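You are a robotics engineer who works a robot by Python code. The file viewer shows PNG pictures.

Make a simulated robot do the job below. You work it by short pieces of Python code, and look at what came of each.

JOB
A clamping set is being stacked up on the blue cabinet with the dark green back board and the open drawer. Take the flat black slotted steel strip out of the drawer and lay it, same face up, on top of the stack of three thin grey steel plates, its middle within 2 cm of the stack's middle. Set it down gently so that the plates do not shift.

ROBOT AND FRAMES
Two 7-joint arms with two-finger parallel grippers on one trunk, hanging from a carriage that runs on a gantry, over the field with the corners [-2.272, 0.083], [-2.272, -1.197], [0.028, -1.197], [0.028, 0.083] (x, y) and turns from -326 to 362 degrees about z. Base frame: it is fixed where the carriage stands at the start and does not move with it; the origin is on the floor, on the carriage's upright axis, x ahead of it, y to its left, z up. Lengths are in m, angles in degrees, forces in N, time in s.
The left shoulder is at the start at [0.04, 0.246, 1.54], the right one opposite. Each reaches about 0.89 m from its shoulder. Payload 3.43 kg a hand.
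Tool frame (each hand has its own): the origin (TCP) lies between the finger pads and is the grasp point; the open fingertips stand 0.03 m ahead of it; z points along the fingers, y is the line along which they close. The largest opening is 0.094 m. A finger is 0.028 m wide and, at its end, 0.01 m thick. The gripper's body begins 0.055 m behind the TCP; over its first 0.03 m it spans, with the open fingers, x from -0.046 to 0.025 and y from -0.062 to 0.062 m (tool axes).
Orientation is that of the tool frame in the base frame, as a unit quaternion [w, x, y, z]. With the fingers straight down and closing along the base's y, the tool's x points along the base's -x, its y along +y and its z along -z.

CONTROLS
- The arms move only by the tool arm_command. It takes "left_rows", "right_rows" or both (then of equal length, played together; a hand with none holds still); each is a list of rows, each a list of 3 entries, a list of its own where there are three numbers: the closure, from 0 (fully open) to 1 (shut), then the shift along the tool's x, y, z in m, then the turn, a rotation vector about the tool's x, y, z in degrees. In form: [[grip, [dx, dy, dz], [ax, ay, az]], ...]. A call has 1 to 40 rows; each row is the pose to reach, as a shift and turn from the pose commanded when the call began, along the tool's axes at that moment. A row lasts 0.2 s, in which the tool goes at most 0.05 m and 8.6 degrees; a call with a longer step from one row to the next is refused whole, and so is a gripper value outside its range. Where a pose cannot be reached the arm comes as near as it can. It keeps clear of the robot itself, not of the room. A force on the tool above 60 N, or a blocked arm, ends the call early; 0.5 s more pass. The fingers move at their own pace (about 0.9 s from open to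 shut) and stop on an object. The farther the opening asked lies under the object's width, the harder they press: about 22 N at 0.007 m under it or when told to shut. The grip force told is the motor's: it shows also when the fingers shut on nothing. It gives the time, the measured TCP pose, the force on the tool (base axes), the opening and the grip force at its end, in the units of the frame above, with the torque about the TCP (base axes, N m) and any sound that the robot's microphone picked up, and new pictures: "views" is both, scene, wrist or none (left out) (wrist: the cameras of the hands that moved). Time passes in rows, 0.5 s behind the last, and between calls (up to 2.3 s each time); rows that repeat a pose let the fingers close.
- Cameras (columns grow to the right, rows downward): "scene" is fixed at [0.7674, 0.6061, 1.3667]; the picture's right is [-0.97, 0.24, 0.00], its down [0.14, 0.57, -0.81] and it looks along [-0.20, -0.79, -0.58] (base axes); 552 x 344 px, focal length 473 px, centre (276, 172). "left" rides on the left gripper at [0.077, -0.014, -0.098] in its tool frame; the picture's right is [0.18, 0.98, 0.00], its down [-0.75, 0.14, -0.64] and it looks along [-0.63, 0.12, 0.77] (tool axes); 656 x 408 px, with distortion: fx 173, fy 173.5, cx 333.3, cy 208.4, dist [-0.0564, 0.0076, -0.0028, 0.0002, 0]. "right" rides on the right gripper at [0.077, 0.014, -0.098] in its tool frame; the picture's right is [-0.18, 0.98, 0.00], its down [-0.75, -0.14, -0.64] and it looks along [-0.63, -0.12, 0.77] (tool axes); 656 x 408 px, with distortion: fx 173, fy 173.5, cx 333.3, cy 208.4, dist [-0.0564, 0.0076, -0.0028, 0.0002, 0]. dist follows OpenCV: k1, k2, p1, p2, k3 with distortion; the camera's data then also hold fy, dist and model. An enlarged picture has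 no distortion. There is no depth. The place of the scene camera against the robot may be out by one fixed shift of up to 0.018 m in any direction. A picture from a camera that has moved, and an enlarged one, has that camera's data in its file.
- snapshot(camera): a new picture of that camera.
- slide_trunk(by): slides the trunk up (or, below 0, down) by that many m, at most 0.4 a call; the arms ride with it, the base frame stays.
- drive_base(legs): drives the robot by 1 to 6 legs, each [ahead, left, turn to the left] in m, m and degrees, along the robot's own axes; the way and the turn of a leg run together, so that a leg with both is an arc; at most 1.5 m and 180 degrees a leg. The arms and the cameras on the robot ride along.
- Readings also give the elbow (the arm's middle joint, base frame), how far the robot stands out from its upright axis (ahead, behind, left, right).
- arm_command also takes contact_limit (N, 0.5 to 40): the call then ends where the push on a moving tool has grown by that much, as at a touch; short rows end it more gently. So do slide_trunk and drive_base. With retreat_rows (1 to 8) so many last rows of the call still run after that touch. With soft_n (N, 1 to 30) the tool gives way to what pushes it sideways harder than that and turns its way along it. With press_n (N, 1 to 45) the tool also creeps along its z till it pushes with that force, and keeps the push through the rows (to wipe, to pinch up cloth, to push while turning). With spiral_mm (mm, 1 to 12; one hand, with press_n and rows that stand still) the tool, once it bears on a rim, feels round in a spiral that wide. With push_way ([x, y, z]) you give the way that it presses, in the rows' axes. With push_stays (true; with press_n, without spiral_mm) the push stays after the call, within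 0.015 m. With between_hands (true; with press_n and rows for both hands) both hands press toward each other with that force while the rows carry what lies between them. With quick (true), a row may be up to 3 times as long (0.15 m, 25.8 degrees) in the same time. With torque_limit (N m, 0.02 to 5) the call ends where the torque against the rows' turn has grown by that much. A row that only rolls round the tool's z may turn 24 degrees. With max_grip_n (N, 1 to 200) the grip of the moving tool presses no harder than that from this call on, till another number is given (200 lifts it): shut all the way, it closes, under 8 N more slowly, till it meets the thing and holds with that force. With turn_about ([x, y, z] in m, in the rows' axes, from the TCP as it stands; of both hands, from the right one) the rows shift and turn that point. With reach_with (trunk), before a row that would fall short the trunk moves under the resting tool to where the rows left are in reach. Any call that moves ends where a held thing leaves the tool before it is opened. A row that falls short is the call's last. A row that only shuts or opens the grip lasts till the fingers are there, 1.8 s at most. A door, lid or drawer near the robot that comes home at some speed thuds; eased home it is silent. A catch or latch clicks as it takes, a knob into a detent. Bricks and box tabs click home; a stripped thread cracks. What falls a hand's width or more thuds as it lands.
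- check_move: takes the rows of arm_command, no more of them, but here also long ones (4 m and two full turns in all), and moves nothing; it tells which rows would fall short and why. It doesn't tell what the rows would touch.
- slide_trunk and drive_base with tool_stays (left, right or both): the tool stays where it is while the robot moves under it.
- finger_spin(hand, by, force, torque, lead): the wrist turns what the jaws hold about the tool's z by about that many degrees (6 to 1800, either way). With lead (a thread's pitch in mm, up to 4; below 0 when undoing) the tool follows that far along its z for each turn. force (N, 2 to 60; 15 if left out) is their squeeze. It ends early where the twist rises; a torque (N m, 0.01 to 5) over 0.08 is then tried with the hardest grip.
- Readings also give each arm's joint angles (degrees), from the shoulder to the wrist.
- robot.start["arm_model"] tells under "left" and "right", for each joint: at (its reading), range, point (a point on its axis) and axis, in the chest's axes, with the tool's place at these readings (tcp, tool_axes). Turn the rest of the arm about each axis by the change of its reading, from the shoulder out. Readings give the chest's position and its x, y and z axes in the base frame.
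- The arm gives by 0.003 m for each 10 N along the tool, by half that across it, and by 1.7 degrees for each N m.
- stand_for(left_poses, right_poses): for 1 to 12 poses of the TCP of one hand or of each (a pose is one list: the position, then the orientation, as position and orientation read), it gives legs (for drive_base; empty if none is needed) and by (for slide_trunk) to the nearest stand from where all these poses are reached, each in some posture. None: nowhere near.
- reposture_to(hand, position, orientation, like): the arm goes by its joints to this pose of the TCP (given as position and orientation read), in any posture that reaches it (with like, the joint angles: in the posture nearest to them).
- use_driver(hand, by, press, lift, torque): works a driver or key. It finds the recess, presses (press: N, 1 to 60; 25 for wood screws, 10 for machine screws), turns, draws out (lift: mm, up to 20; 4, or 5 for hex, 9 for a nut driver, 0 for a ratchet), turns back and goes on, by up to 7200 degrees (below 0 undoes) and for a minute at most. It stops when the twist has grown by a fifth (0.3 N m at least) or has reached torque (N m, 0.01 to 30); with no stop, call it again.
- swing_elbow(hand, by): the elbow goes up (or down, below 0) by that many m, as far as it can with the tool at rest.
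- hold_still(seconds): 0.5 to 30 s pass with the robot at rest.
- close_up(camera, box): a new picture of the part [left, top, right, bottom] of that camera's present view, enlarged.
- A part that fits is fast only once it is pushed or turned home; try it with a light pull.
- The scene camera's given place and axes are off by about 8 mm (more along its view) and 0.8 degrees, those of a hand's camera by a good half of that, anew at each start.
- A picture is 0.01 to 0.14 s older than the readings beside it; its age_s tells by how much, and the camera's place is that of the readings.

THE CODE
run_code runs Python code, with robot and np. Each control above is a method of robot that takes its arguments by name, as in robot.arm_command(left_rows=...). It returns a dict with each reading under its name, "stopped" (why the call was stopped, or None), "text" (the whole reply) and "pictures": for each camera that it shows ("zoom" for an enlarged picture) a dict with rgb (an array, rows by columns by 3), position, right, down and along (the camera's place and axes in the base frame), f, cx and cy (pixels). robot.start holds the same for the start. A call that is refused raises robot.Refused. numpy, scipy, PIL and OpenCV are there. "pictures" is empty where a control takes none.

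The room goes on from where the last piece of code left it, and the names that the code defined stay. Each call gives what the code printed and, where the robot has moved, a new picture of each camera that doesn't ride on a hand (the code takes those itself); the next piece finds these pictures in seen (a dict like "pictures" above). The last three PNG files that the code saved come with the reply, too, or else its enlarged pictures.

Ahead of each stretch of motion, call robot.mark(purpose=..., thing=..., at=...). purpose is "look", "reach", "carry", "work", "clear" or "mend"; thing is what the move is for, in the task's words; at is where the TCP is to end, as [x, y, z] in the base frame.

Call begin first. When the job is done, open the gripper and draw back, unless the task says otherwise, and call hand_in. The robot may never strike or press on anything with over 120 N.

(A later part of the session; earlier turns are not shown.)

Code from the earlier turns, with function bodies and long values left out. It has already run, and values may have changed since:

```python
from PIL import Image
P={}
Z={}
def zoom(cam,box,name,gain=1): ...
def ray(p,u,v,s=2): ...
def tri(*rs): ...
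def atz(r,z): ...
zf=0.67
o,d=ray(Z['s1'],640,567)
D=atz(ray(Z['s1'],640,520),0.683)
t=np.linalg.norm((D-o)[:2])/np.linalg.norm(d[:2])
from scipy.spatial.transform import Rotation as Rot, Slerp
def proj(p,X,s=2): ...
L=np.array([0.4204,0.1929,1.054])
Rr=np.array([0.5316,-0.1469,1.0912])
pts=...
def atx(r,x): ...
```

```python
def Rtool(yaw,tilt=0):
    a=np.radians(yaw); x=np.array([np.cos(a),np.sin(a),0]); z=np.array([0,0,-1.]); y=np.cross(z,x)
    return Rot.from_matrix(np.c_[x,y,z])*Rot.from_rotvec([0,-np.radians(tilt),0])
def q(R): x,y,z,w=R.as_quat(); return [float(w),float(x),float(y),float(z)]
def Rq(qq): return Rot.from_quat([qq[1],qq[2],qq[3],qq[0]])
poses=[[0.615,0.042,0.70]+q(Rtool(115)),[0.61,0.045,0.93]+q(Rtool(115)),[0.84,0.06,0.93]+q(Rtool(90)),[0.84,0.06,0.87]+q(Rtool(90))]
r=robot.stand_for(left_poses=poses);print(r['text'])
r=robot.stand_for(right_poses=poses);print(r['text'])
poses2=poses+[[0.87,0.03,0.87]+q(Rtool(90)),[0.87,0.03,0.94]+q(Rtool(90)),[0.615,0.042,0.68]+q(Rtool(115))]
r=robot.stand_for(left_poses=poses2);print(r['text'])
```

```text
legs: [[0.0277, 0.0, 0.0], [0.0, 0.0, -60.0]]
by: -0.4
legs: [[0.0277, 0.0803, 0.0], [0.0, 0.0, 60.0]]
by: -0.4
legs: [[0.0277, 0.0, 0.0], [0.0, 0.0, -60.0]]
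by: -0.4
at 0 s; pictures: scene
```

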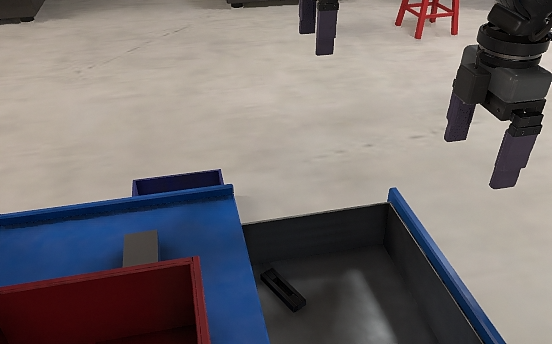

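```python
from scipy.optimize import least_squares
M=robot.start['arm_model']['left']
def fk(j):
    T=np.eye(4);pts=[]
    for i in range(7):
        p=np.array(M['point'][i]);a=np.array(M['axis'][i]);a=a/np.linalg.norm(a)
        pts.append((T@np.r_[p,1])[:3])
        Rm=Rot.from_rotvec(a*np.radians(j[i]-M['at'][i])).as_matrix();Ti=np.eye(4);Ti[:3,:3]=Rm;Ti[:3,3]=p-Rm@p;T=T@Ti
    return (T@np.r_[M['tcp'],1])[:3],T[:3,:3]@np.array(M['tool_axes']).T,np.array(pts)
lo,hi=np.array(M['range']).T
def ik(pos,R,chest,hd,j0):
    Rc=Rot.from_euler('z',hd,degrees=True)
    p=Rc.inv().apply(np.array(pos)-chest);Rt=(Rc.inv()*R)
    def f(j):
        a,b,_=fk(j);return np.r_[(a-p)*100,(Rot.from_matrix(b)*Rt.inv()).as_rotvec()*30,(j-j0)*0.001]
    s=least_squares(f,j0,bounds=(lo,hi));a,b,pts=fk(s.x)
    return s.x,np.linalg.norm(a-p),Rc.apply(pts)+chest
for hd in(-50,-60):
  for dz in(-0.2,-0.25):
    j=np.array(M['at']);print(hd,dz)
    for pos,yaw in[([.59,.06,.88],115),([.615,.042,.70],115),([.6,.045,.95],115),([.86,.07,.95],90),([.86,.07,.87],90)]:
        j,e,pts=ik(pos,Rtool(yaw),np.array([.025,-.01,1.54+dz]),hd,j);print('  ',j.round(0),round(e,4),pts[3].round(3),pts[4].round(3))
```

```text
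-50 -0.2
   [  -3.   -4.   42.  111.   -3. -106.  -54.] 0.0 [0.238 0.113 1.   ] [0.516 0.074 1.048]
   [  1.   1.  39.  76.  -1. -77. -53.] 0.0 [0.277 0.111 1.002] [0.54  0.058 0.908]
   [  -1.   -1.   39.  117.   -0. -115.  -54.] 0.0065 [0.265 0.112 1.001] [0.527 0.06  1.099]
   [ 35.  31.  38.  53. -11. -98. -77.] 0.0 [0.5   0.1   1.122] [0.785 0.088 1.129]
   [ 36.  32.  35.  37.  -8. -84. -78.] 0.0 [0.506 0.104 1.13 ] [0.784 0.086 1.068]
-50 -0.25
   [  -3.   -1.   40.  117.    2. -114.  -57.] 0.0 [0.253 0.121 0.95 ] [0.519 0.07  1.038]
   [ -1.  -1.  38.  86.   2. -85. -56.] 0.0 [0.264 0.111 0.951] [0.538 0.054 0.896]
   [  -1.   -1.   39.  122.   -0. -115.  -54.] 0.0282 [0.263 0.113 0.951] [0.516 0.062 1.07 ]
   [  36.   31.   39.   58.  -11. -105.  -77.] 0.0 [0.505 0.096 1.078] [0.786 0.087 1.12 ]
   [ 34.  31.  38.  48. -10. -93. -77.] 0.0 [0.5   0.102 1.072] [0.784 0.087 1.056]
-60 -0.2
   [  -6.   -7.   56.  115.    2. -106.  -63.] 0.0 [0.235 0.083 1.001] [0.515 0.063 1.048]
   [ -1.  -3.  54.  80.   2. -77. -62.] 0.0 [0.271 0.074 1.   ] [0.539 0.047 0.907]
   [  -3.   -4.   54.  122.   -0. -115.  -59.] 0.0069 [0.259 0.078 1.   ] [0.525 0.052 1.098]
   [  24.   33.   55.   61.  -10. -101.  -81.] 0.0 [0.501 0.075 1.101] [0.784 0.082 1.125]
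   [ 23.  34.  53.  48.  -9. -88. -81.] 0.0 [0.501 0.081 1.101] [0.783 0.082 1.062]
-60 -0.25
   [  -7.   -4.   53.  121.    7. -114.  -65.] 0.0 [0.25  0.098 0.95 ] [0.519 0.06  1.038]
   [ -3.  -4.  53.  90.   6. -85. -65.] 0.0 [0.259 0.075 0.95 ] [0.537 0.042 0.896]
   [  -3.   -5.   54.  127.   -0. -115.  -59.] 0.0284 [0.256 0.079 0.95 ] [0.513 0.054 1.07 ]
   [  26.   34.   55.   66.  -10. -108.  -81.] 0.0 [0.508 0.071 1.059] [0.786 0.081 1.116]
   [ 23.  33.  54.  57. -10. -97. -81.] 0.0 [0.498 0.077 1.049] [0.783 0.082 1.051]
at 0 s; pictures: none, as the robot has not moved
```

```python
robot.mark(purpose="reach",thing="flat black slotted steel strip",at=[0.615,0.042,0.70])
st=robot.drive_base(legs=[[0.023,0.013,-60]]);print(st['text'])
def snap(c,name,gain=1.2):
    p=robot.snapshot(camera=c)['pictures'][c];Z[name]=p
    a=p['rgb']/255.
    im=Image.fromarray((a**(1/gain)*255).astype(np.uint8)); im.resize((im.width*2,im.height*2),Image.LANCZOS).save(name+'.png');return p
snap('left','l2');
```

```text
t: 3.1
left_position: [0.4024, -0.2703, 1.0545]
left_orientation: [0.0, 0.5, 0.866, 0.001]
left_contact_force: [-0.7, 0.2, 0.4]
left_ft_torque: [0.01, 0.03, -0.03]
left_width: 0.0939
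left_grip_force: 0.1
left_joint angles: [-0.8, 1.4, -10.1, 102.9, 5.9, -102.0, 4.3]
left_elbow: [0.2755, 0.0692, 1.2024]
right_position: [0.1629, -0.5352, 1.0916]
right_orientation: [0.0, 0.501, 0.865, 0.0]
right_contact_force: [0.8, 0.2, -0.6]
right_ft_torque: [-0.02, 0.01, -0.01]
right_width: 0.0943
right_grip_force: 0.1
right_joint angles: [19.2, -3.5, -11.7, 83.6, 2.8, -103.0, 9.5]
right_elbow: [-0.0737, -0.2693, 1.2317]
trunk travel left (down, up): [-0.693, 0.088]
robot x, y, heading: [0.0268, -0.0008, -60.4]
stands out: [0.577, 0.094, 0.307, 0.307]
chest position: [0.026, -0.0002, 1.5398]
chest axes: [[0.4979, -0.8673, -0.0001], [0.8673, 0.4979, 0.0001], [0.0, -0.0002, 1.0]]
at 3 s; pictures: scene, l2.png
```

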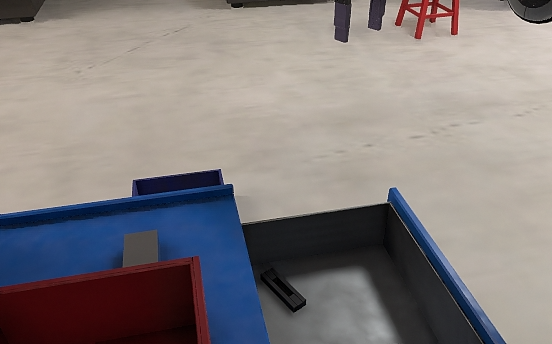

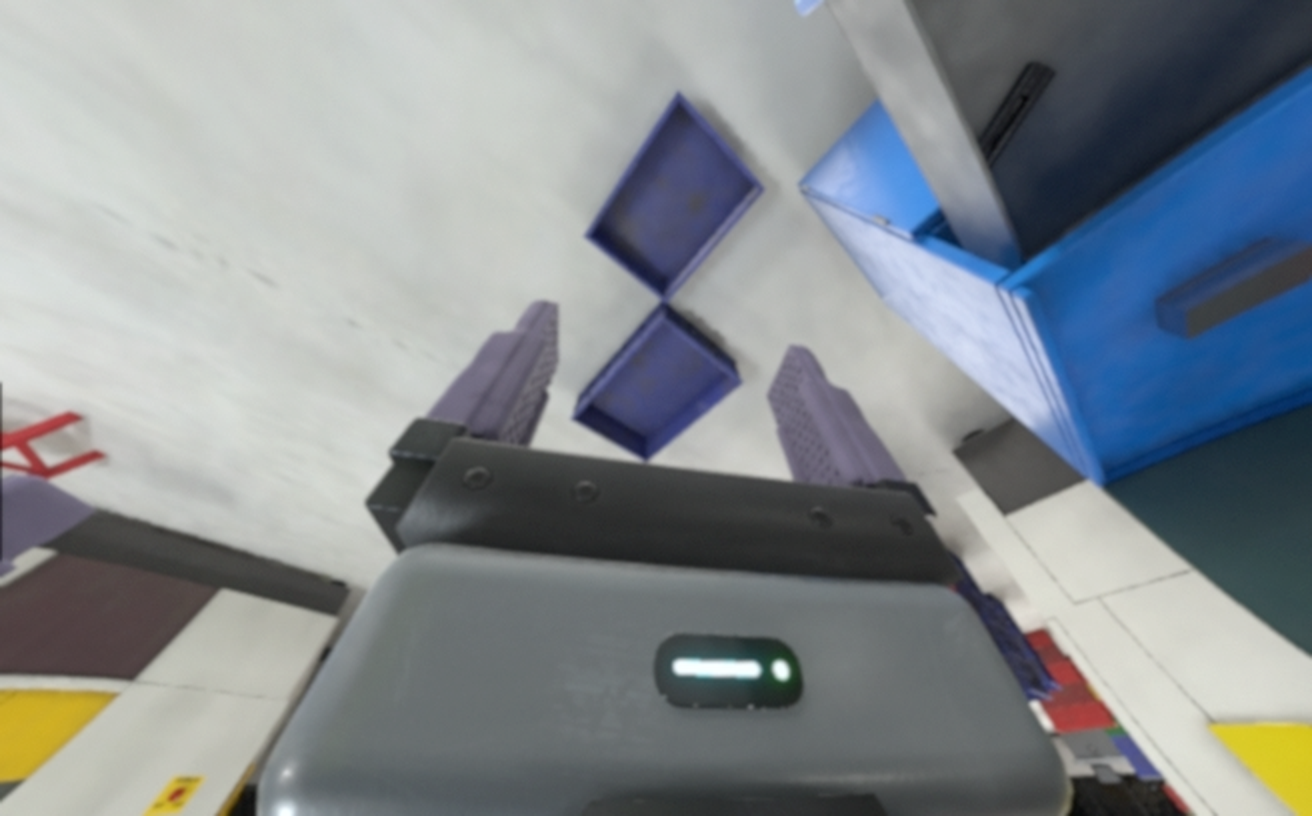

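```python
zoom('left',[565,105,656,180],'l2a',1.5)
zoom('left',[470,20,550,90],'l2b',1.8)
zoom('left',[470,110,550,170],'l2c',1.3)
def mkrows(p0,R0,way,g0,step=0.04,ease=True):
    # way: list of (pos,R,grip); smooth, evenly timed rows in the tool frame
    ps=[np.array(p0)]+[np.array(w[0],float) for w in way];Rs=[R0]+[w[1] for w in way];gs=[g0]+[w[2] for w in way]
    d=[max(np.linalg.norm(ps[i+1]-ps[i])/step,np.degrees((Rs[i].inv()*Rs[i+1]).magnitude())/7,1e-3) for i in range(len(way))]
    s=np.r_[0,np.cumsum(d)];n=int(np.ceil(s[-1]))+(2 if ease else 0)
    w=np.ones(n)
    if ease and n>=4: w[0]=w[-1]=.35;w[1]=w[-2]=.75
    t=np.cumsum(w)/w.sum()*s[-1];t[-1]=s[-1]
    sl=Slerp(s,Rot.concatenate(Rs));rows=[]
    for tt in t:
        p=np.array([np.interp(tt,s,[a[k] for a in ps]) for k in range(3)])
        rows.append([float(np.interp(tt,s,gs)),R0.inv().apply(p-ps[0]).tolist(),np.degrees((R0.inv()*sl(tt)).as_rotvec()).tolist()])
    return rows
rows=mkrows(st['left_position'],Rq(st['left_orientation']),[([0.605,0.05,1.07],Rtool(115),0.42)],0,step=0.045)
print(len(rows),robot.check_move(left_rows=rows)['text'])
```

```text
l2a (412, 656, 3) {'position': array([ 0.3528, -0.2107,  1.1515]), 'right': array([0.7609, 0.6488, 0.002 ]), 'down': array([ 0.4971, -0.5848,  0.6409]), 'along': array([ 0.4171, -0.4868, -0.7676]), 'f': 852.2, 'cx': -1167.5, 'cy': 554.9, 'age_s': 0.042}
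l2b (412, 656, 3) {'position': array([ 0.3528, -0.2107,  1.1515]), 'right': array([0.7609, 0.6488, 0.002 ]), 'down': array([ 0.4971, -0.5848,  0.6409]), 'along': array([ 0.4171, -0.4868, -0.7676]), 'f': 867.4, 'cx': -634.5, 'cy': 1033.3, 'age_s': 0.042}
l2c (412, 656, 3) {'position': array([ 0.3528, -0.2107,  1.1515]), 'right': array([0.7609, 0.6488, 0.002 ]), 'down': array([ 0.4971, -0.5848,  0.6409]), 'along': array([ 0.4171, -0.4868, -0.7676]), 'f': 1067.9, 'cx': -839.5, 'cy': 654.0, 'age_s': 0.042}
11 left hand would fall short: row 3, 4, 5, 6, 7, 8, 9, 10, 11 (row 3: the arm would meet the robot's body; short by 0.019 m and 0.0 degrees; another posture of the arm reaches the last pose; with reach_with the robot looks for a place from which the rows are in reach)
at 3 s; pictures: scene, l2a.png, l2b.png, l2c.png
```

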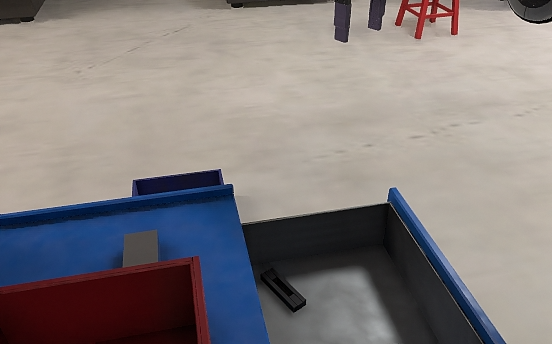

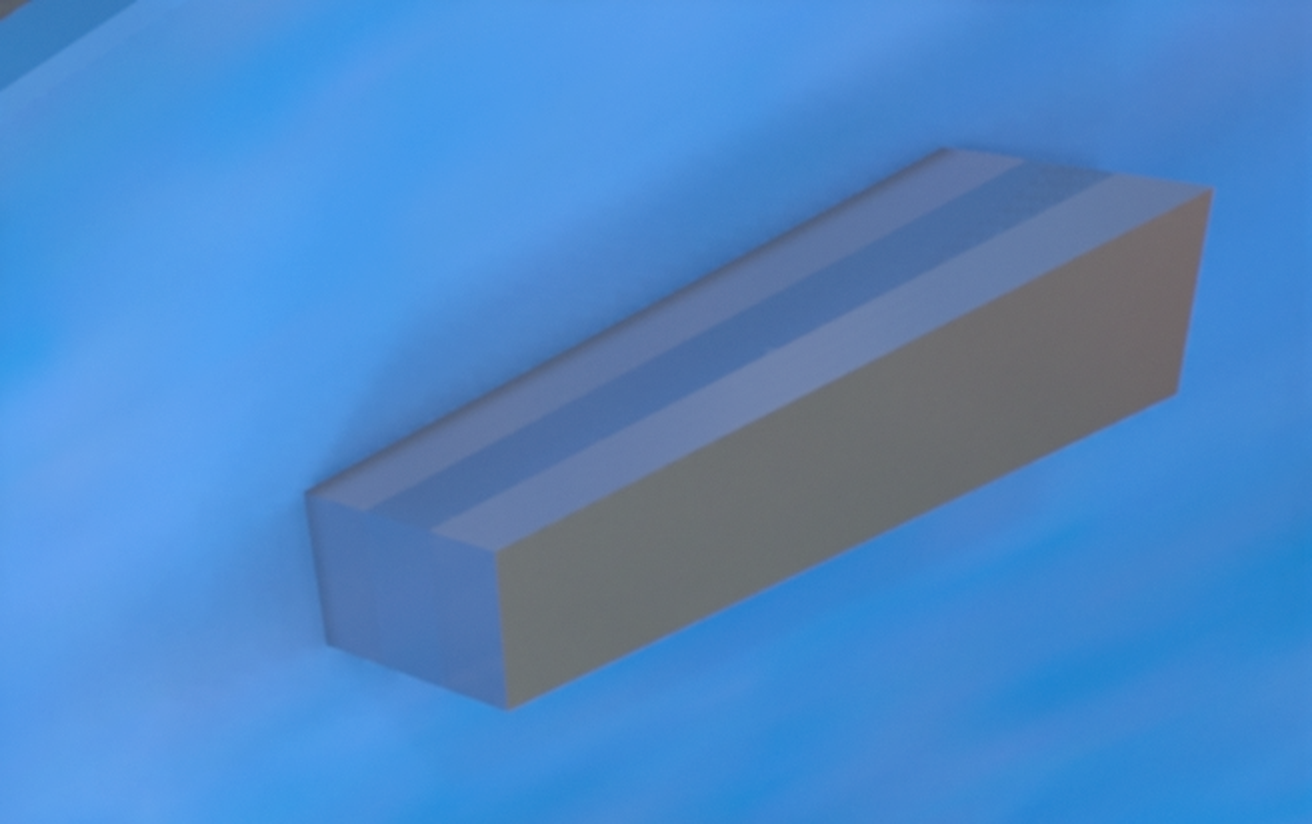

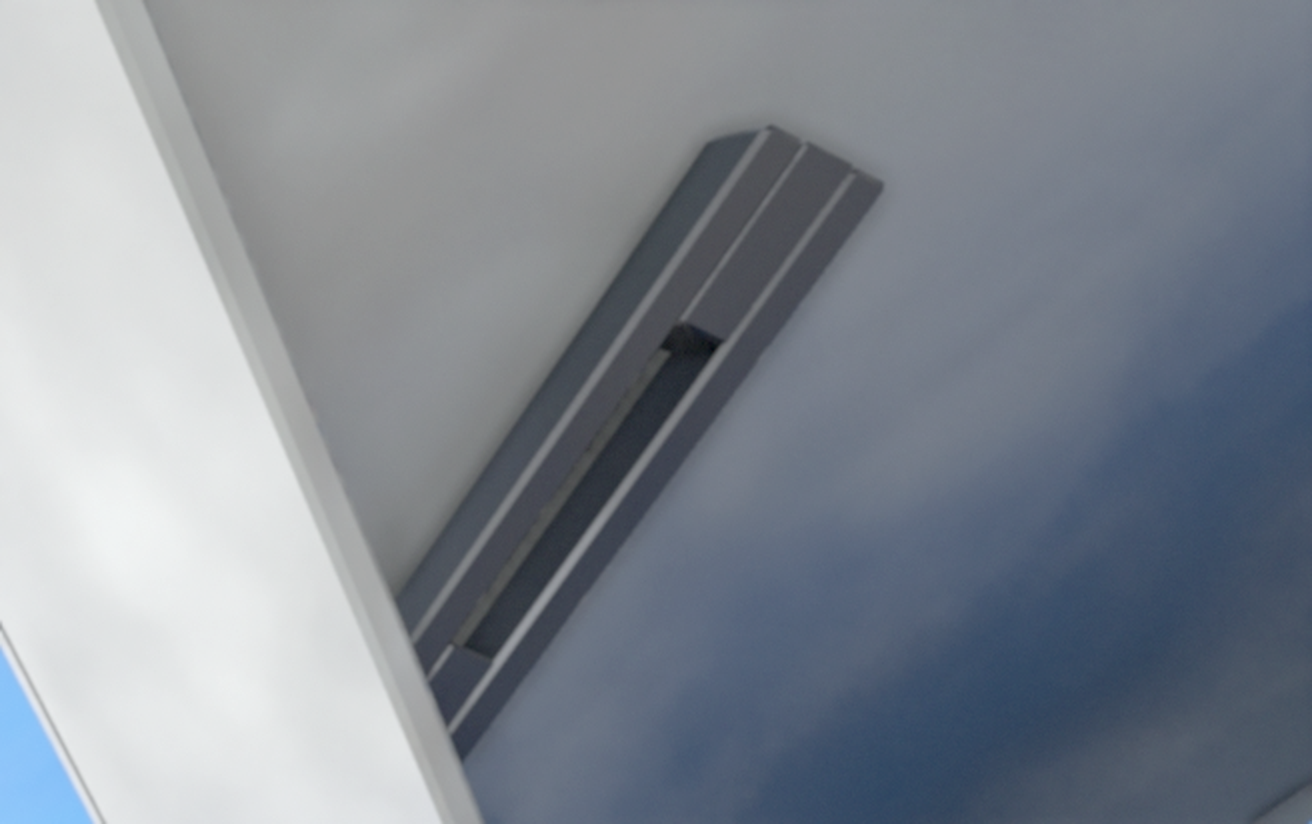

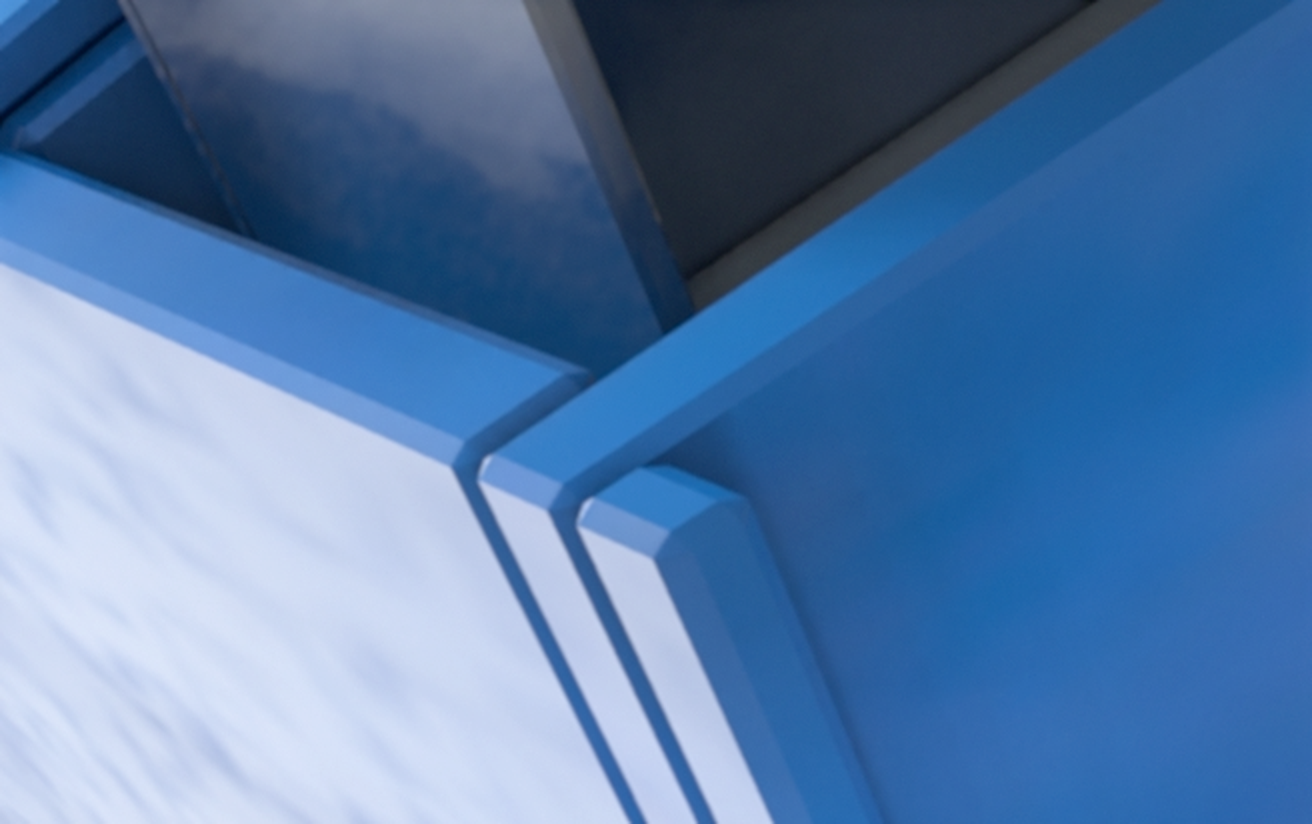

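```python
print('strip',tri(ray(Z['l1'],602,380),ray(Z['l2b'],768,125)),tri(ray(Z['l1'],666,519),ray(Z['l2b'],884,184)))
print('lip',tri(ray(Z['r3'],318,250),ray(Z['l2c'],705,522)))
print('stack',tri(ray(Z['s2'],721,144),ray(Z['l2a'],497,552)),tri(ray(Z['s2'],399,191),ray(Z['l2a'],508,710)))
ch=np.array(st['chest position'])
for j0 in ([-15,10,35,100,0,-100,-50],[-25,20,30,100,0,-100,-50]):
    j=np.array(j0,float)
    for pos,yaw,dz in[([.605,.05,1.07],115,0),([.615,.042,.70],115,-.2),([.615,.042,.92],115,-.2),([.84,.07,.92],90,-.2),([.84,.07,.89],90,-.2)]:
        j,e,pts=ik(pos,Rtool(yaw),ch+[0,0,dz],-60.15,j);print('  ',j.round(0),round(e,4),pts[3].round(3),pts[4].round(3))
for mid in ([0.56,-0.2,1.06],[0.6,-0.22,1.07]):
    rows=mkrows(st['left_position'],Rq(st['left_orientation']),[(mid,Rtool(118),0.2),([0.605,0.05,1.07],Rtool(115),0.42)],0,step=0.045)
    print(len(rows),robot.check_move(left_rows=rows)['text'])
```

```text
strip (array([0.5898, 0.0832, 0.682 ]), [0.0015, 0.0015]) (array([0.6154, 0.0952, 0.682 ]), [0.0013, 0.0013])
lip (array([ 0.6658, -0.0794,  0.8618]), [0.0005, 0.0005])
stack (array([0.8138, 0.0257, 0.8572]), [0.0015, 0.0015]) (array([0.8631, 0.0254, 0.8568]), [0.0028, 0.0028])
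   [  -5.   -5.   51.  111.    6. -105.  -62.] 0.0 [0.251 0.097 1.2  ] [0.529 0.054 1.24 ]
   [ -1.  -3.  53.  80.   4. -77. -62.] 0.0 [0.272 0.081 1.   ] [0.539 0.046 0.907]
   [  -3.   -2.   51.  116.    3. -113.  -59.] 0.0 [0.273 0.093 1.   ] [0.543 0.049 1.08 ]
   [  20.   29.   55.   65.   -9. -100.  -81.] 0.0 [0.479 0.081 1.08 ] [0.764 0.082 1.097]
   [ 20.  29.  55.  60.  -9. -95. -81.] 0.0 [0.478 0.083 1.079] [0.763 0.082 1.073]
   [  -6.   -4.   50.  111.   10. -105.  -64.] 0.0 [0.252 0.104 1.2  ] [0.529 0.051 1.24 ]
   [ -1.  -3.  53.  80.   6. -77. -64.] 0.0 [0.272 0.078 1.   ] [0.539 0.043 0.907]
   [  -4.   -1.   50.  116.    5. -113.  -60.] 0.0 [0.274 0.098 1.   ] [0.543 0.048 1.08 ]
   [  20.   29.   55.   65.   -7. -100.  -82.] 0.0 [0.479 0.081 1.08 ] [0.764 0.08  1.097]
   [ 20.  29.  55.  60.  -7. -95. -82.] 0.0 [0.478 0.083 1.079] [0.763 0.08  1.073]
12 left hand would fall short: row 3, 4, 5, 6, 7, 8, 9, 10, 11, 12 (row 3: the arm would meet the robot's body; short by 0.009 m and 0.0 degrees; another posture of the arm reaches the last pose; with reach_with the robot looks for a place from which the rows are in reach)
13 left hand would fall short: row 4, 5, 6, 7, 8, 9, 10, 11, 12, 13 (row 4: the arm would meet the robot's body; short by 0.041 m and 0.0 degrees; another posture of the arm reaches the last pose; with reach_with the robot looks for a place from which the rows are in reach)
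at 3 s; pictures: scene
```

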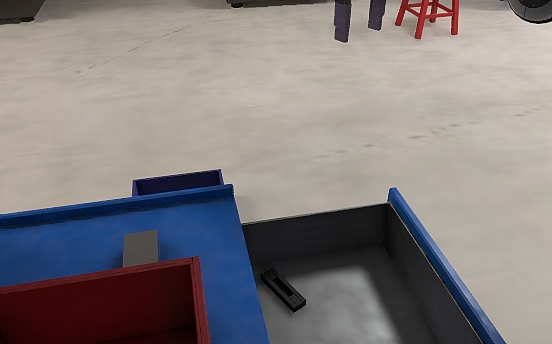

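```python
def ik2(pos,R,chest,hd,j0,j2):
    Rc=Rot.from_euler('z',hd,degrees=True)
    p=Rc.inv().apply(np.array(pos)-chest);Rt=(Rc.inv()*R)
    def f(j):
        a,b,_=fk(j);return np.r_[(a-p)*100,(Rot.from_matrix(b)*Rt.inv()).as_rotvec()*30,(j[1]-j2)*0.05]
    s=least_squares(f,j0,bounds=(lo,hi));a,b,pts=fk(s.x)
    return s.x,np.linalg.norm(a-p),Rc.apply(pts)+chest
for j2 in (8,12,18):
    j=np.array([-15,10,35,100,0,-100,-50.])
    j,e,pts=ik2([.61,.045,1.06],Rtool(115),ch,-60.15,j,j2);print(j.round(0),round(e,4),pts[3].round(3),pts[4].round(3))
    if j2==12: JL=j.copy()
    for pos,yaw,dz in[([.615,.042,.70],115,-.2),([.615,.042,.92],115,-.2),([.84,.07,.92],90,-.2),([.84,.07,.89],90,-.2)]:
        j,e,pts=ik(pos,Rtool(yaw),ch+[0,0,dz],-60.15,j);print('  ',j.round(0),round(e,4),pts[3].round(3),pts[4].round(3))
Rc=Rot.from_euler('z',-60.15,degrees=True);j0=np.array(st['left_joint angles'])
for t in np.linspace(0,1,6): print((Rc.apply(fk(j0+(JL-j0)*t)[0])+ch).round(3))
```

```text
[ -12.    8.   33.  106.   52. -107.  -88.] 0.0 [0.294 0.156 1.208] [0.541 0.016 1.228]
   [  5.  -5.  56.  78.  30. -75. -89.] 0.0 [0.279 0.043 1.003] [0.546 0.011 0.91 ]
   [  -9.    5.   42.  115.   25. -114.  -69.] 0.0 [0.288 0.138 1.005] [0.543 0.037 1.079]
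   [  20.   29.   52.   65.    6. -100.  -93.] 0.0 [0.479 0.081 1.08 ] [0.763 0.066 1.097]
   [ 20.  29.  52.  60.   6. -95. -93.] 0.0 [0.478 0.08  1.079] [0.762 0.066 1.073]
[ -13.   12.   29.  105.   63. -109.  -93.] 0.0 [0.31  0.171 1.214] [0.545 0.01  1.225]
   [  7.  -5.  57.  78.  34. -74. -94.] 0.0 [0.282 0.035 1.004] [0.549 0.005 0.911]
   [ -10.    6.   41.  115.   28. -114.  -70.] 0.0 [0.291 0.145 1.006] [0.544 0.035 1.078]
   [  20.   29.   51.   65.    8. -100.  -95.] 0.0 [0.479 0.081 1.08 ] [0.763 0.064 1.097]
   [ 20.  29.  52.  60.   8. -95. -95.] 0.0 [0.478 0.079 1.079] [0.762 0.064 1.073]
[ -14.   18.   23.  102.   77. -112. -100.] 0.0 [0.335 0.19  1.224] [0.551 0.004 1.22 ]
   [  8.  -6.  58.  77.  38. -73. -99.] 0.0 [0.286 0.027 1.006] [ 0.553 -0.     0.912]
   [ -11.    7.   39.  115.   31. -114.  -72.] 0.0 [0.294 0.151 1.007] [0.544 0.034 1.078]
   [  20.   29.   51.   64.   10. -100.  -96.] 0.0 [0.48  0.081 1.081] [0.763 0.062 1.097]
   [ 20.  29.  51.  60.  10. -95. -96.] 0.0 [0.478 0.078 1.08 ] [0.763 0.061 1.073]
[ 0.403 -0.269  1.054]
[ 0.46  -0.214  1.042]
[ 0.509 -0.152  1.037]
[ 0.55  -0.086  1.038]
[ 0.583 -0.02   1.046]
[0.61  0.045 1.06 ]
at 3 s; pictures: none, as the robot has not moved
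```

```python
p0=np.array(st['left_position']);R0=Rq(st['left_orientation'])
def chk(way,step=0.045):
    rows=mkrows(p0,R0,way,0,step=step,ease=False)
    return len(rows),robot.check_move(left_rows=rows)['text']
print('yaw',chk([(p0,Rtool(180),0)]))
print('yaw',chk([(p0,Rtool(60),0)]))
for n,d in [('left',[0,.2,0]),('fwd',[.2,0,0]),('back',[-.1,0,0]),('fl',[.15,.15,0]),('down',[0,0,-.15]),('up',[0,0,.08])]:
    print(n,chk([(p0+Rc.apply(d),R0,0)],0.02))
for pos,yaw in[([.615,.042,.70],115),([.615,.042,.9],115),([.615,.042,.95],115),([.615,.042,1.0],115),([.615,.042,1.05],115),([.615,.042,1.1],115),([.615,.042,1.2],115),([.615,.042,1.3],115),([.84,.08,1.09],90),([.84,.08,1.13],90)]:
    print(pos,robot.stand_for(left_poses=[pos+q(Rtool(yaw))])['text'].replace('\n',' '))
```

```text
yaw (9, 'every row is in reach')
yaw (9, "left hand would fall short: row 3, 4, 5, 6, 7, 8, 9 (row 3: the arm would meet the robot's body; short by 0.0 m and 7.0 degrees; another posture of the arm reaches the last pose; with reach_with the robot looks for a place from which the rows are in reach)")
left (10, "left hand would fall short: row 5, 6, 7, 8, 9, 10 (row 5: the arm would meet the robot's body; short by 0.01 m and 0.0 degrees; another posture of the arm reaches the last pose; with reach_with the robot looks for a place from which the rows are in reach)")
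fwd (10, 'every row is in reach')
back (5, 'every row is in reach')
fl (11, 'every row is in reach')
down (8, 'every row is in reach')
up (5, "left hand would fall short: row 3, 4, 5 (row 3: the arm would meet the robot's body; short by 0.016 m and 0.0 degrees; another posture of the arm reaches the last pose; with reach_with the robot looks for a place from which the rows are in reach)")
[0.615, 0.042, 0.7] legs: [] by: -0.3
[0.615, 0.042, 0.9] legs: [] by: -0.1
[0.615, 0.042, 0.95] legs: [] by: 0.0
[0.615, 0.042, 1.0] legs: [] by: 0.0
[0.615, 0.042, 1.05] legs: [] by: 0.0
[0.615, 0.042, 1.1] legs: [] by: 0.0
[0.615, 0.042, 1.2] legs: [] by: 0.0
[0.615, 0.042, 1.3] legs: [] by: 0.0
[0.84, 0.08, 1.09] legs: [[-0.0241, 0.0161, 0.0], [0.0, 0.0, -15.0]] by: -0.2
[0.84, 0.08, 1.13] legs: [[-0.0241, 0.0161, 0.0], [0.0, 0.0, -15.0]] by: -0.2
at 3 s; pictures: scene
```

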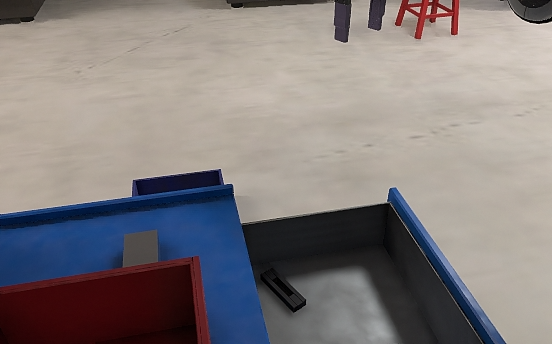

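```python
for z in (1.02,0.99,0.96,0.93):
    print(z,chk([([0.61,0.045,z],Rtool(115),0)]))
for z in (1.02,0.99,0.96):
    print('dip',z,chk([([0.46,-0.2,z],Rtool(119),0),([0.61,0.045,z],Rtool(115),0)]))
for z in (1.03,1.0,0.97,0.94):
    j,e,_=ik([p0[0],p0[1],z],R0,ch,-60.15,np.array(st['left_joint angles']))
    print('roll at',z,j.round(0),chk([([p0[0],p0[1],z],R0,0),([p0[0],p0[1],z],Rtool(20),0)]))
```

```text
1.02 (9, 'every row is in reach')
0.99 (9, 'every row is in reach')
0.96 (9, 'every row is in reach')
0.93 (9, 'every row is in reach')
dip 1.02 (9, 'every row is in reach')
dip 0.99 (9, 'every row is in reach')
dip 0.96 (10, 'every row is in reach')
roll at 1.03 [ -1.   1. -10.  99.   6. -98.   4.] (15, 'every row is in reach')
roll at 1.0 [ -1.   1. -10.  95.   6. -93.   4.] (16, 'every row is in reach')
roll at 0.97 [ -1.   0.  -9.  89.   5. -89.   4.] (17, 'every row is in reach')
roll at 0.94 [ -0.  -0.  -9.  84.   5. -84.   4.] (17, 'every row is in reach')
at 3 s; pictures: scene
```

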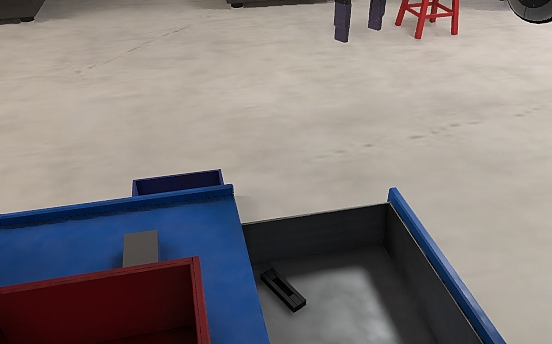

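```python
print([atz(ray(Z['l2a'],*u),0.86) for u in[(497,552),(508,710),(1178,392),(1213,187)]])
def chk2(way):
    rows=[[0,R0.inv().apply(np.array(p)-p0).tolist(),np.degrees((R0.inv()*R).as_rotvec()).tolist()] for p,R in way]
    return robot.check_move(left_rows=rows)['text']
for dz in (0.15,0.18,0.2,0.23):
    way=[([.61,.045,1.02],Rtool(115))]+[([x,y,z+dz],Rtool(a)) for x,y,z,a in[(.62,.045,.69,115),(.62,.045,.89,115),(.68,.05,.915,108),(.84,.08,.92,90),(.84,.08,.88,90),(.84,.08,.94,90),(.7,.06,.94,100)]]
    print(dz,chk2(way))
```

```text
[array([0.8071, 0.0235, 0.86  ]), array([0.8529, 0.0227, 0.86  ]), array([0.8536, 0.0986, 0.86  ]), array([0.8073, 0.0991, 0.86  ])]
0.15 every row is in reach
0.18 every row is in reach
0.2 every row is in reach
0.23 left hand would fall short: row 8 (row 8: joint 6 at its end (1 is at the shoulder); short by 0.046 m and 3.0 degrees; another posture of the arm reaches the last pose; with reach_with the robot looks for a place from which the rows are in reach)
at 3 s; pictures: scene
```

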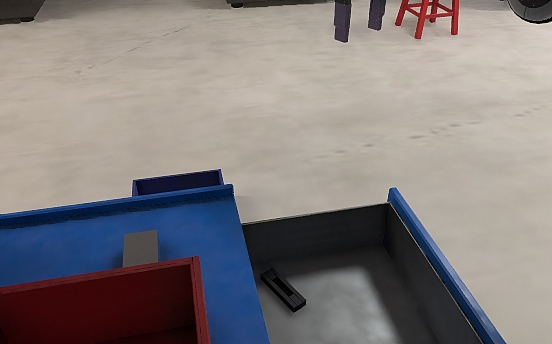

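```python
robot.mark(purpose="reach",thing="flat black slotted steel strip",at=[0.612,0.047,1.01])
rows=mkrows(p0,R0,[([0.612,0.047,1.01],Rtool(115),0.42)],0,step=0.045)
c=robot.check_move(left_rows=rows)['text'];print(c)
if c.startswith('every'):
    st=robot.arm_command(left_rows=rows);print(st['text'])
    snap('left','l3')
```

```text
every row is in reach
t: 6.2
left_position: [0.6128, 0.0463, 1.0083]
left_orientation: [-0.002, 0.54, 0.842, 0.0]
left_contact_force: [-0.3, 0.1, 0.6]
left_ft_torque: [-0.01, 0.0, 0.0]
left_width: 0.0535
left_grip_force: 0.0
left_joint angles: [-3.3, -5.3, 54.9, 101.1, -5.6, -95.0, -54.6]
left_elbow: [0.2541, 0.0832, 1.198]
right_position: [0.1626, -0.5356, 1.0917]
right_orientation: [0.0, 0.502, 0.865, 0.0]
right_contact_force: [-0.1, -0.4, 1.0]
right_ft_torque: [-0.02, 0.0, 0.02]
right_width: 0.0943
right_grip_force: 0.1
right_joint angles: [19.2, -3.4, -11.7, 83.5, 2.8, -103.0, 9.5]
right_elbow: [-0.0737, -0.2693, 1.2317]
left joints allow a turn about the tool's z of: [170.0, -290.0]
trunk travel left (down, up): [-0.693, 0.088]
robot x, y, heading: [0.0268, -0.0009, -60.5]
stands out: [0.577, 0.094, 0.587, 0.307]
chest position: [0.0259, -0.0004, 1.5398]
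chest axes: [[0.4976, -0.8674, 0.0], [0.8674, 0.4976, 0.0], [0.0, 0.0, 1.0]]
at 6 s; pictures: scene, l3.png
```

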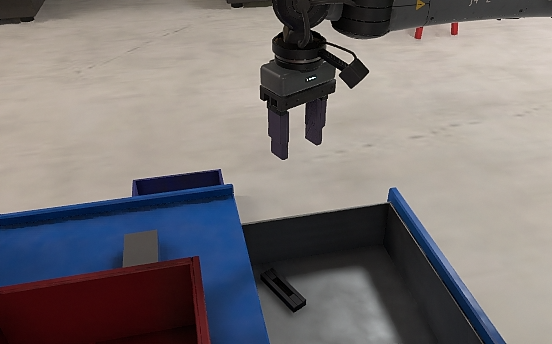

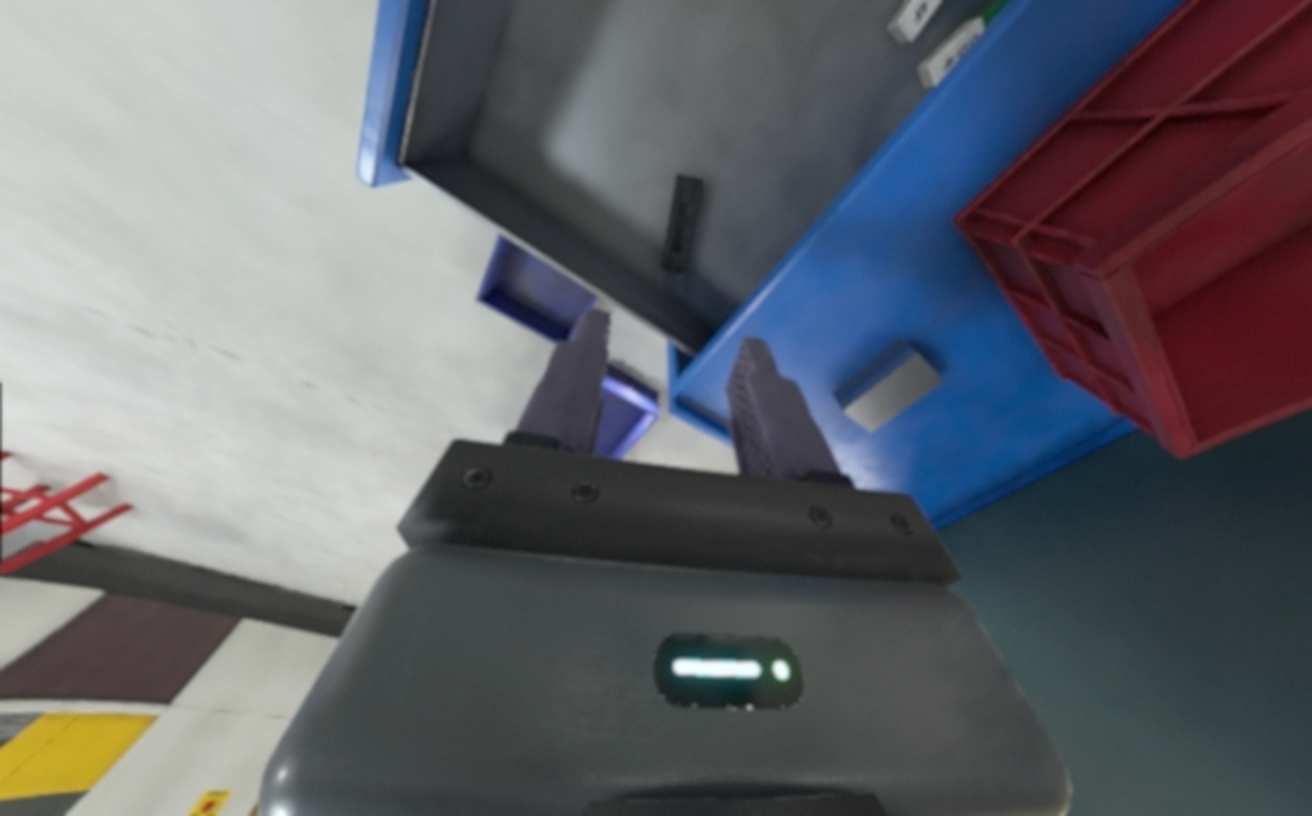

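```python
st3=st
zoom('left',[305,80,380,145],'l3a',1.8)
zoom('left',[405,160,485,225],'l3b',1.3)
zoom('left',[315,160,385,225],'l3c',1.3)
```

```text
l3a (412, 656, 3) {'position': array([0.5687, 0.1103, 1.1062]), 'right': array([8.165e-01, 5.773e-01, 8.000e-04]), 'down': array([ 0.4435, -0.6282,  0.6393]), 'along': array([ 0.3696, -0.5216, -0.769 ]), 'f': 1046.5, 'cx': 270.6, 'cy': 795.7, 'age_s': 0.035}
l3b (412, 656, 3) {'position': array([0.5687, 0.1103, 1.1062]), 'right': array([8.165e-01, 5.773e-01, 8.000e-04]), 'down': array([ 0.4435, -0.6282,  0.6393]), 'along': array([ 0.3696, -0.5216, -0.769 ]), 'f': 1052.2, 'cx': -374.5, 'cy': 303.9, 'age_s': 0.035}
l3c (412, 656, 3) {'position': array([0.5687, 0.1103, 1.1062]), 'right': array([8.165e-01, 5.773e-01, 8.000e-04]), 'down': array([ 0.4435, -0.6282,  0.6393]), 'along': array([ 0.3696, -0.5216, -0.769 ]), 'f': 1091.7, 'cx': 221.4, 'cy': 306.2, 'age_s': 0.035}
at 6 s; pictures: l3a.png, l3b.png, l3c.png
```

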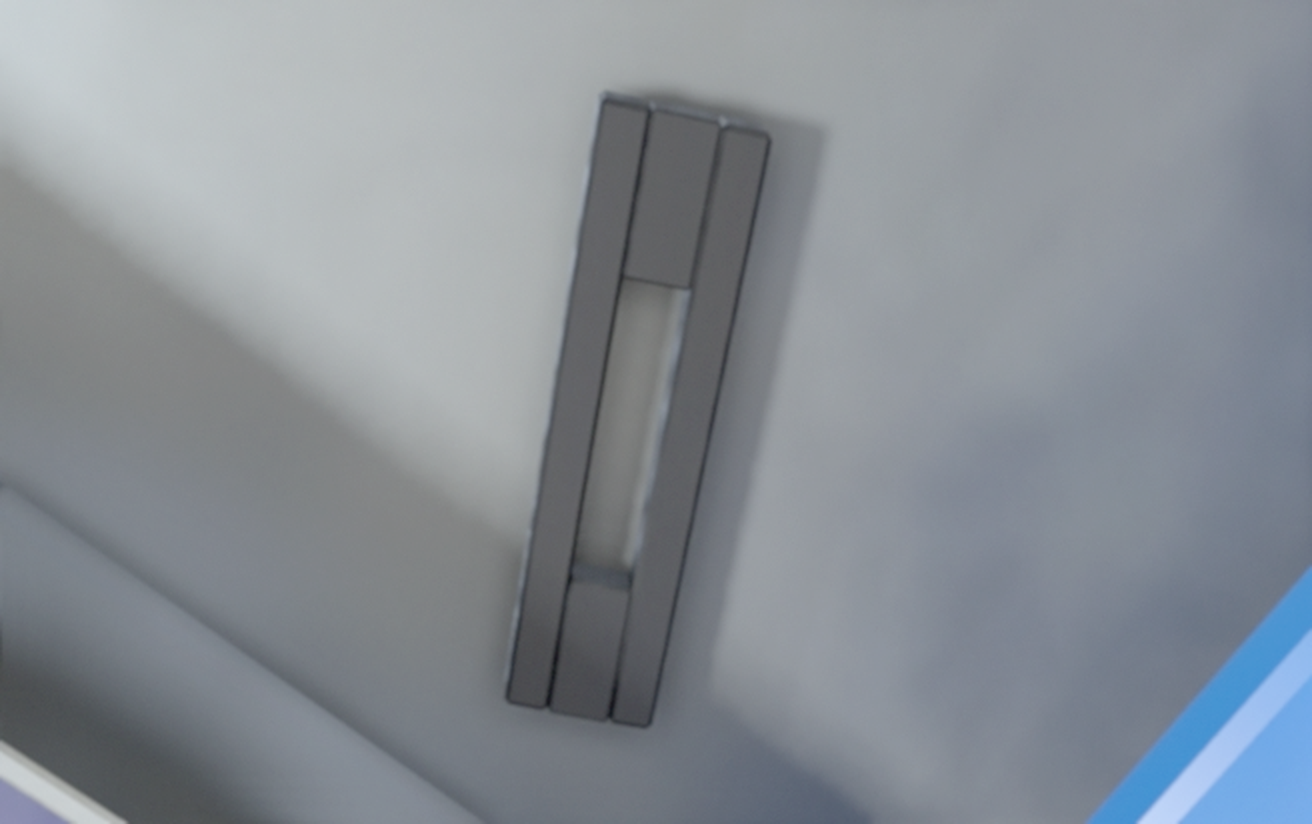

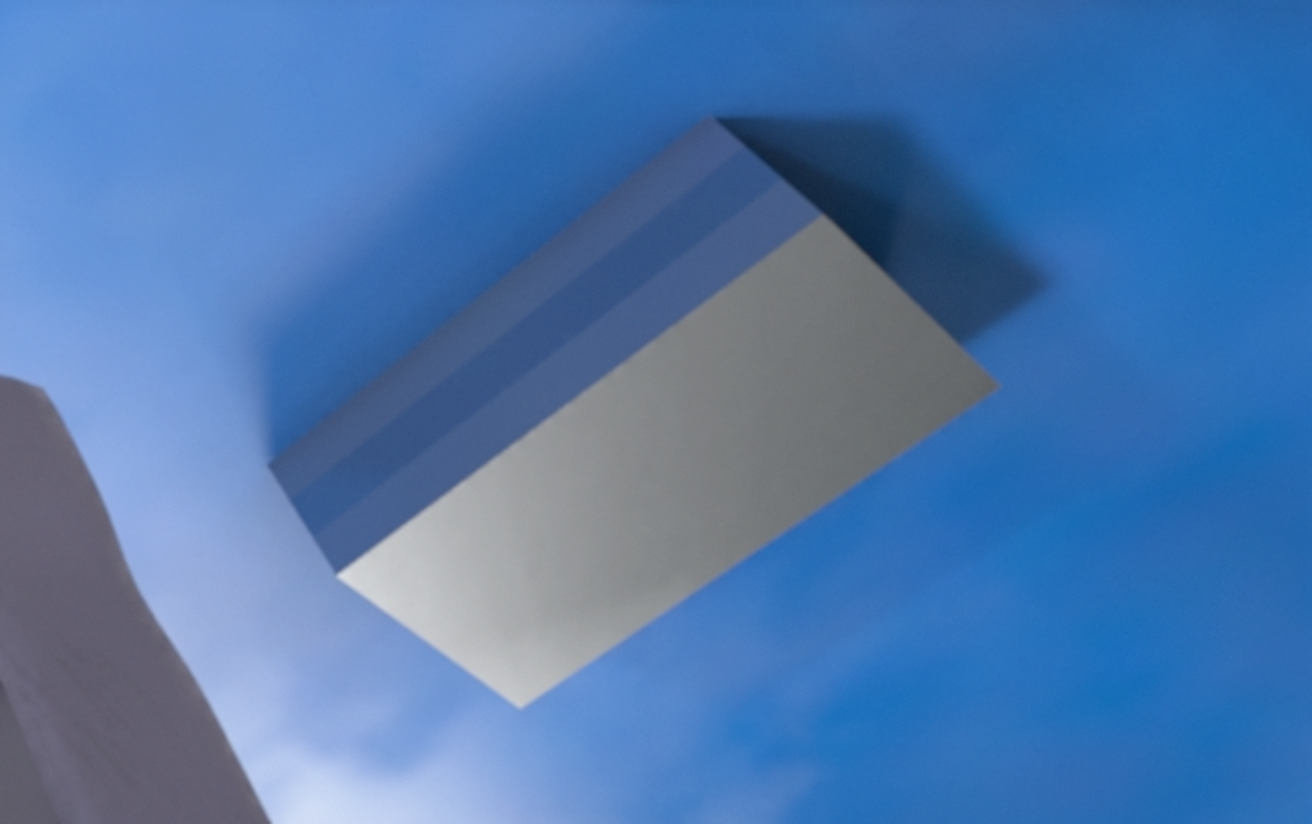

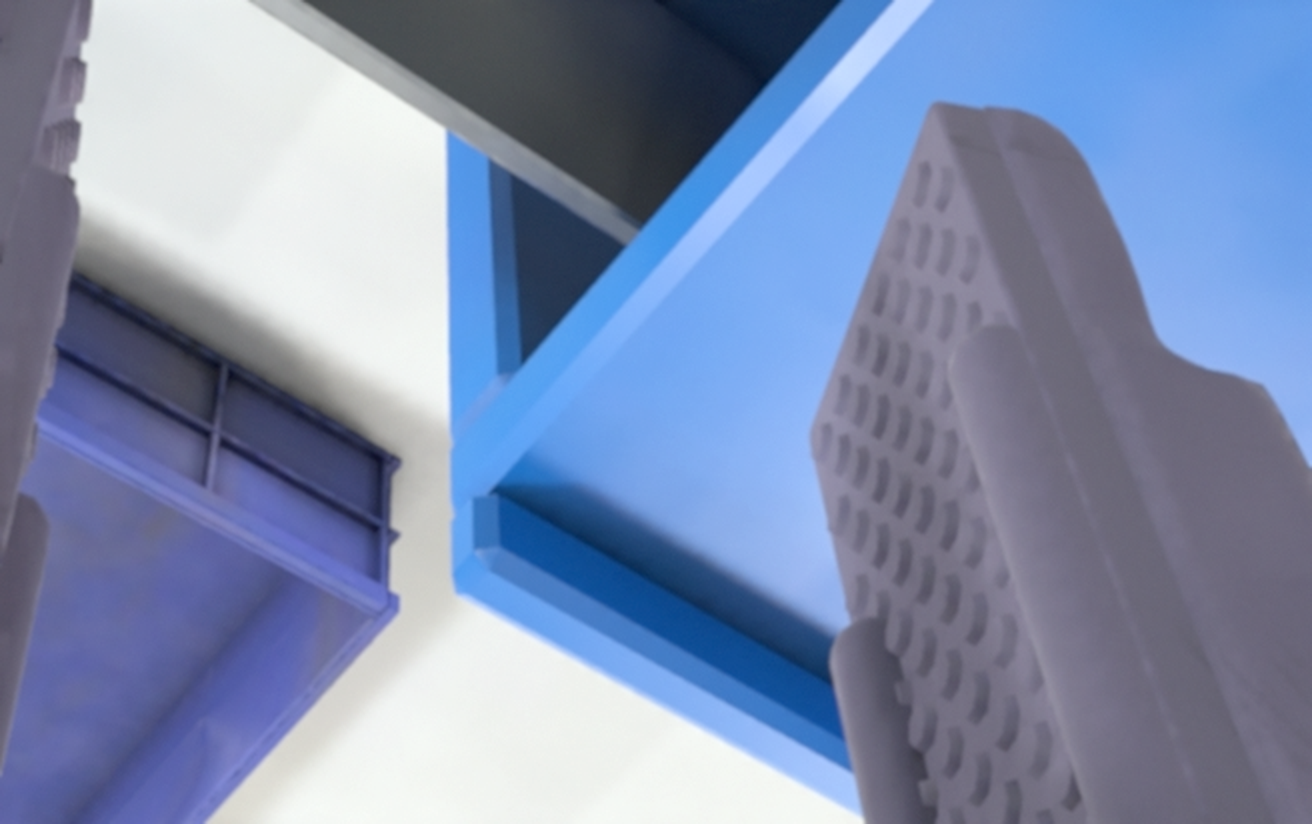

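```python
zoom('left',[470,90,610,235],'l3d',1.5)
zoom('scene',[230,10,390,170],'s5',1.8)
zoom('left',[170,50,260,110],'l3e',1.6)
```

```text
l3d (412, 656, 3) {'position': array([0.5687, 0.1103, 1.1062]), 'right': array([8.165e-01, 5.773e-01, 8.000e-04]), 'down': array([ 0.4435, -0.6282,  0.6393]), 'along': array([ 0.3696, -0.5216, -0.769 ]), 'f': 443.7, 'cx': -249.4, 'cy': 331.2, 'age_s': 0.035}
s5 (344, 552, 3) {'position': array([0.7674, 0.6061, 1.3667]), 'right': array([-0.9699,  0.2434,  0.    ]), 'down': array([ 0.142 ,  0.5659, -0.8121]), 'along': array([-0.1976, -0.7877, -0.5835]), 'f': 1016.0, 'cx': 202.9, 'cy': 348.3, 'age_s': 0.038}
l3e (412, 656, 3) {'position': array([0.5687, 0.1103, 1.1062]), 'right': array([8.165e-01, 5.773e-01, 8.000e-04]), 'down': array([ 0.4435, -0.6282,  0.6393]), 'along': array([ 0.3696, -0.5216, -0.769 ]), 'f': 1019.4, 'cx': 1071.2, 'cy': 1002.7, 'age_s': 0.035}
at 6 s; pictures: l3d.png, s5.png, l3e.png
```

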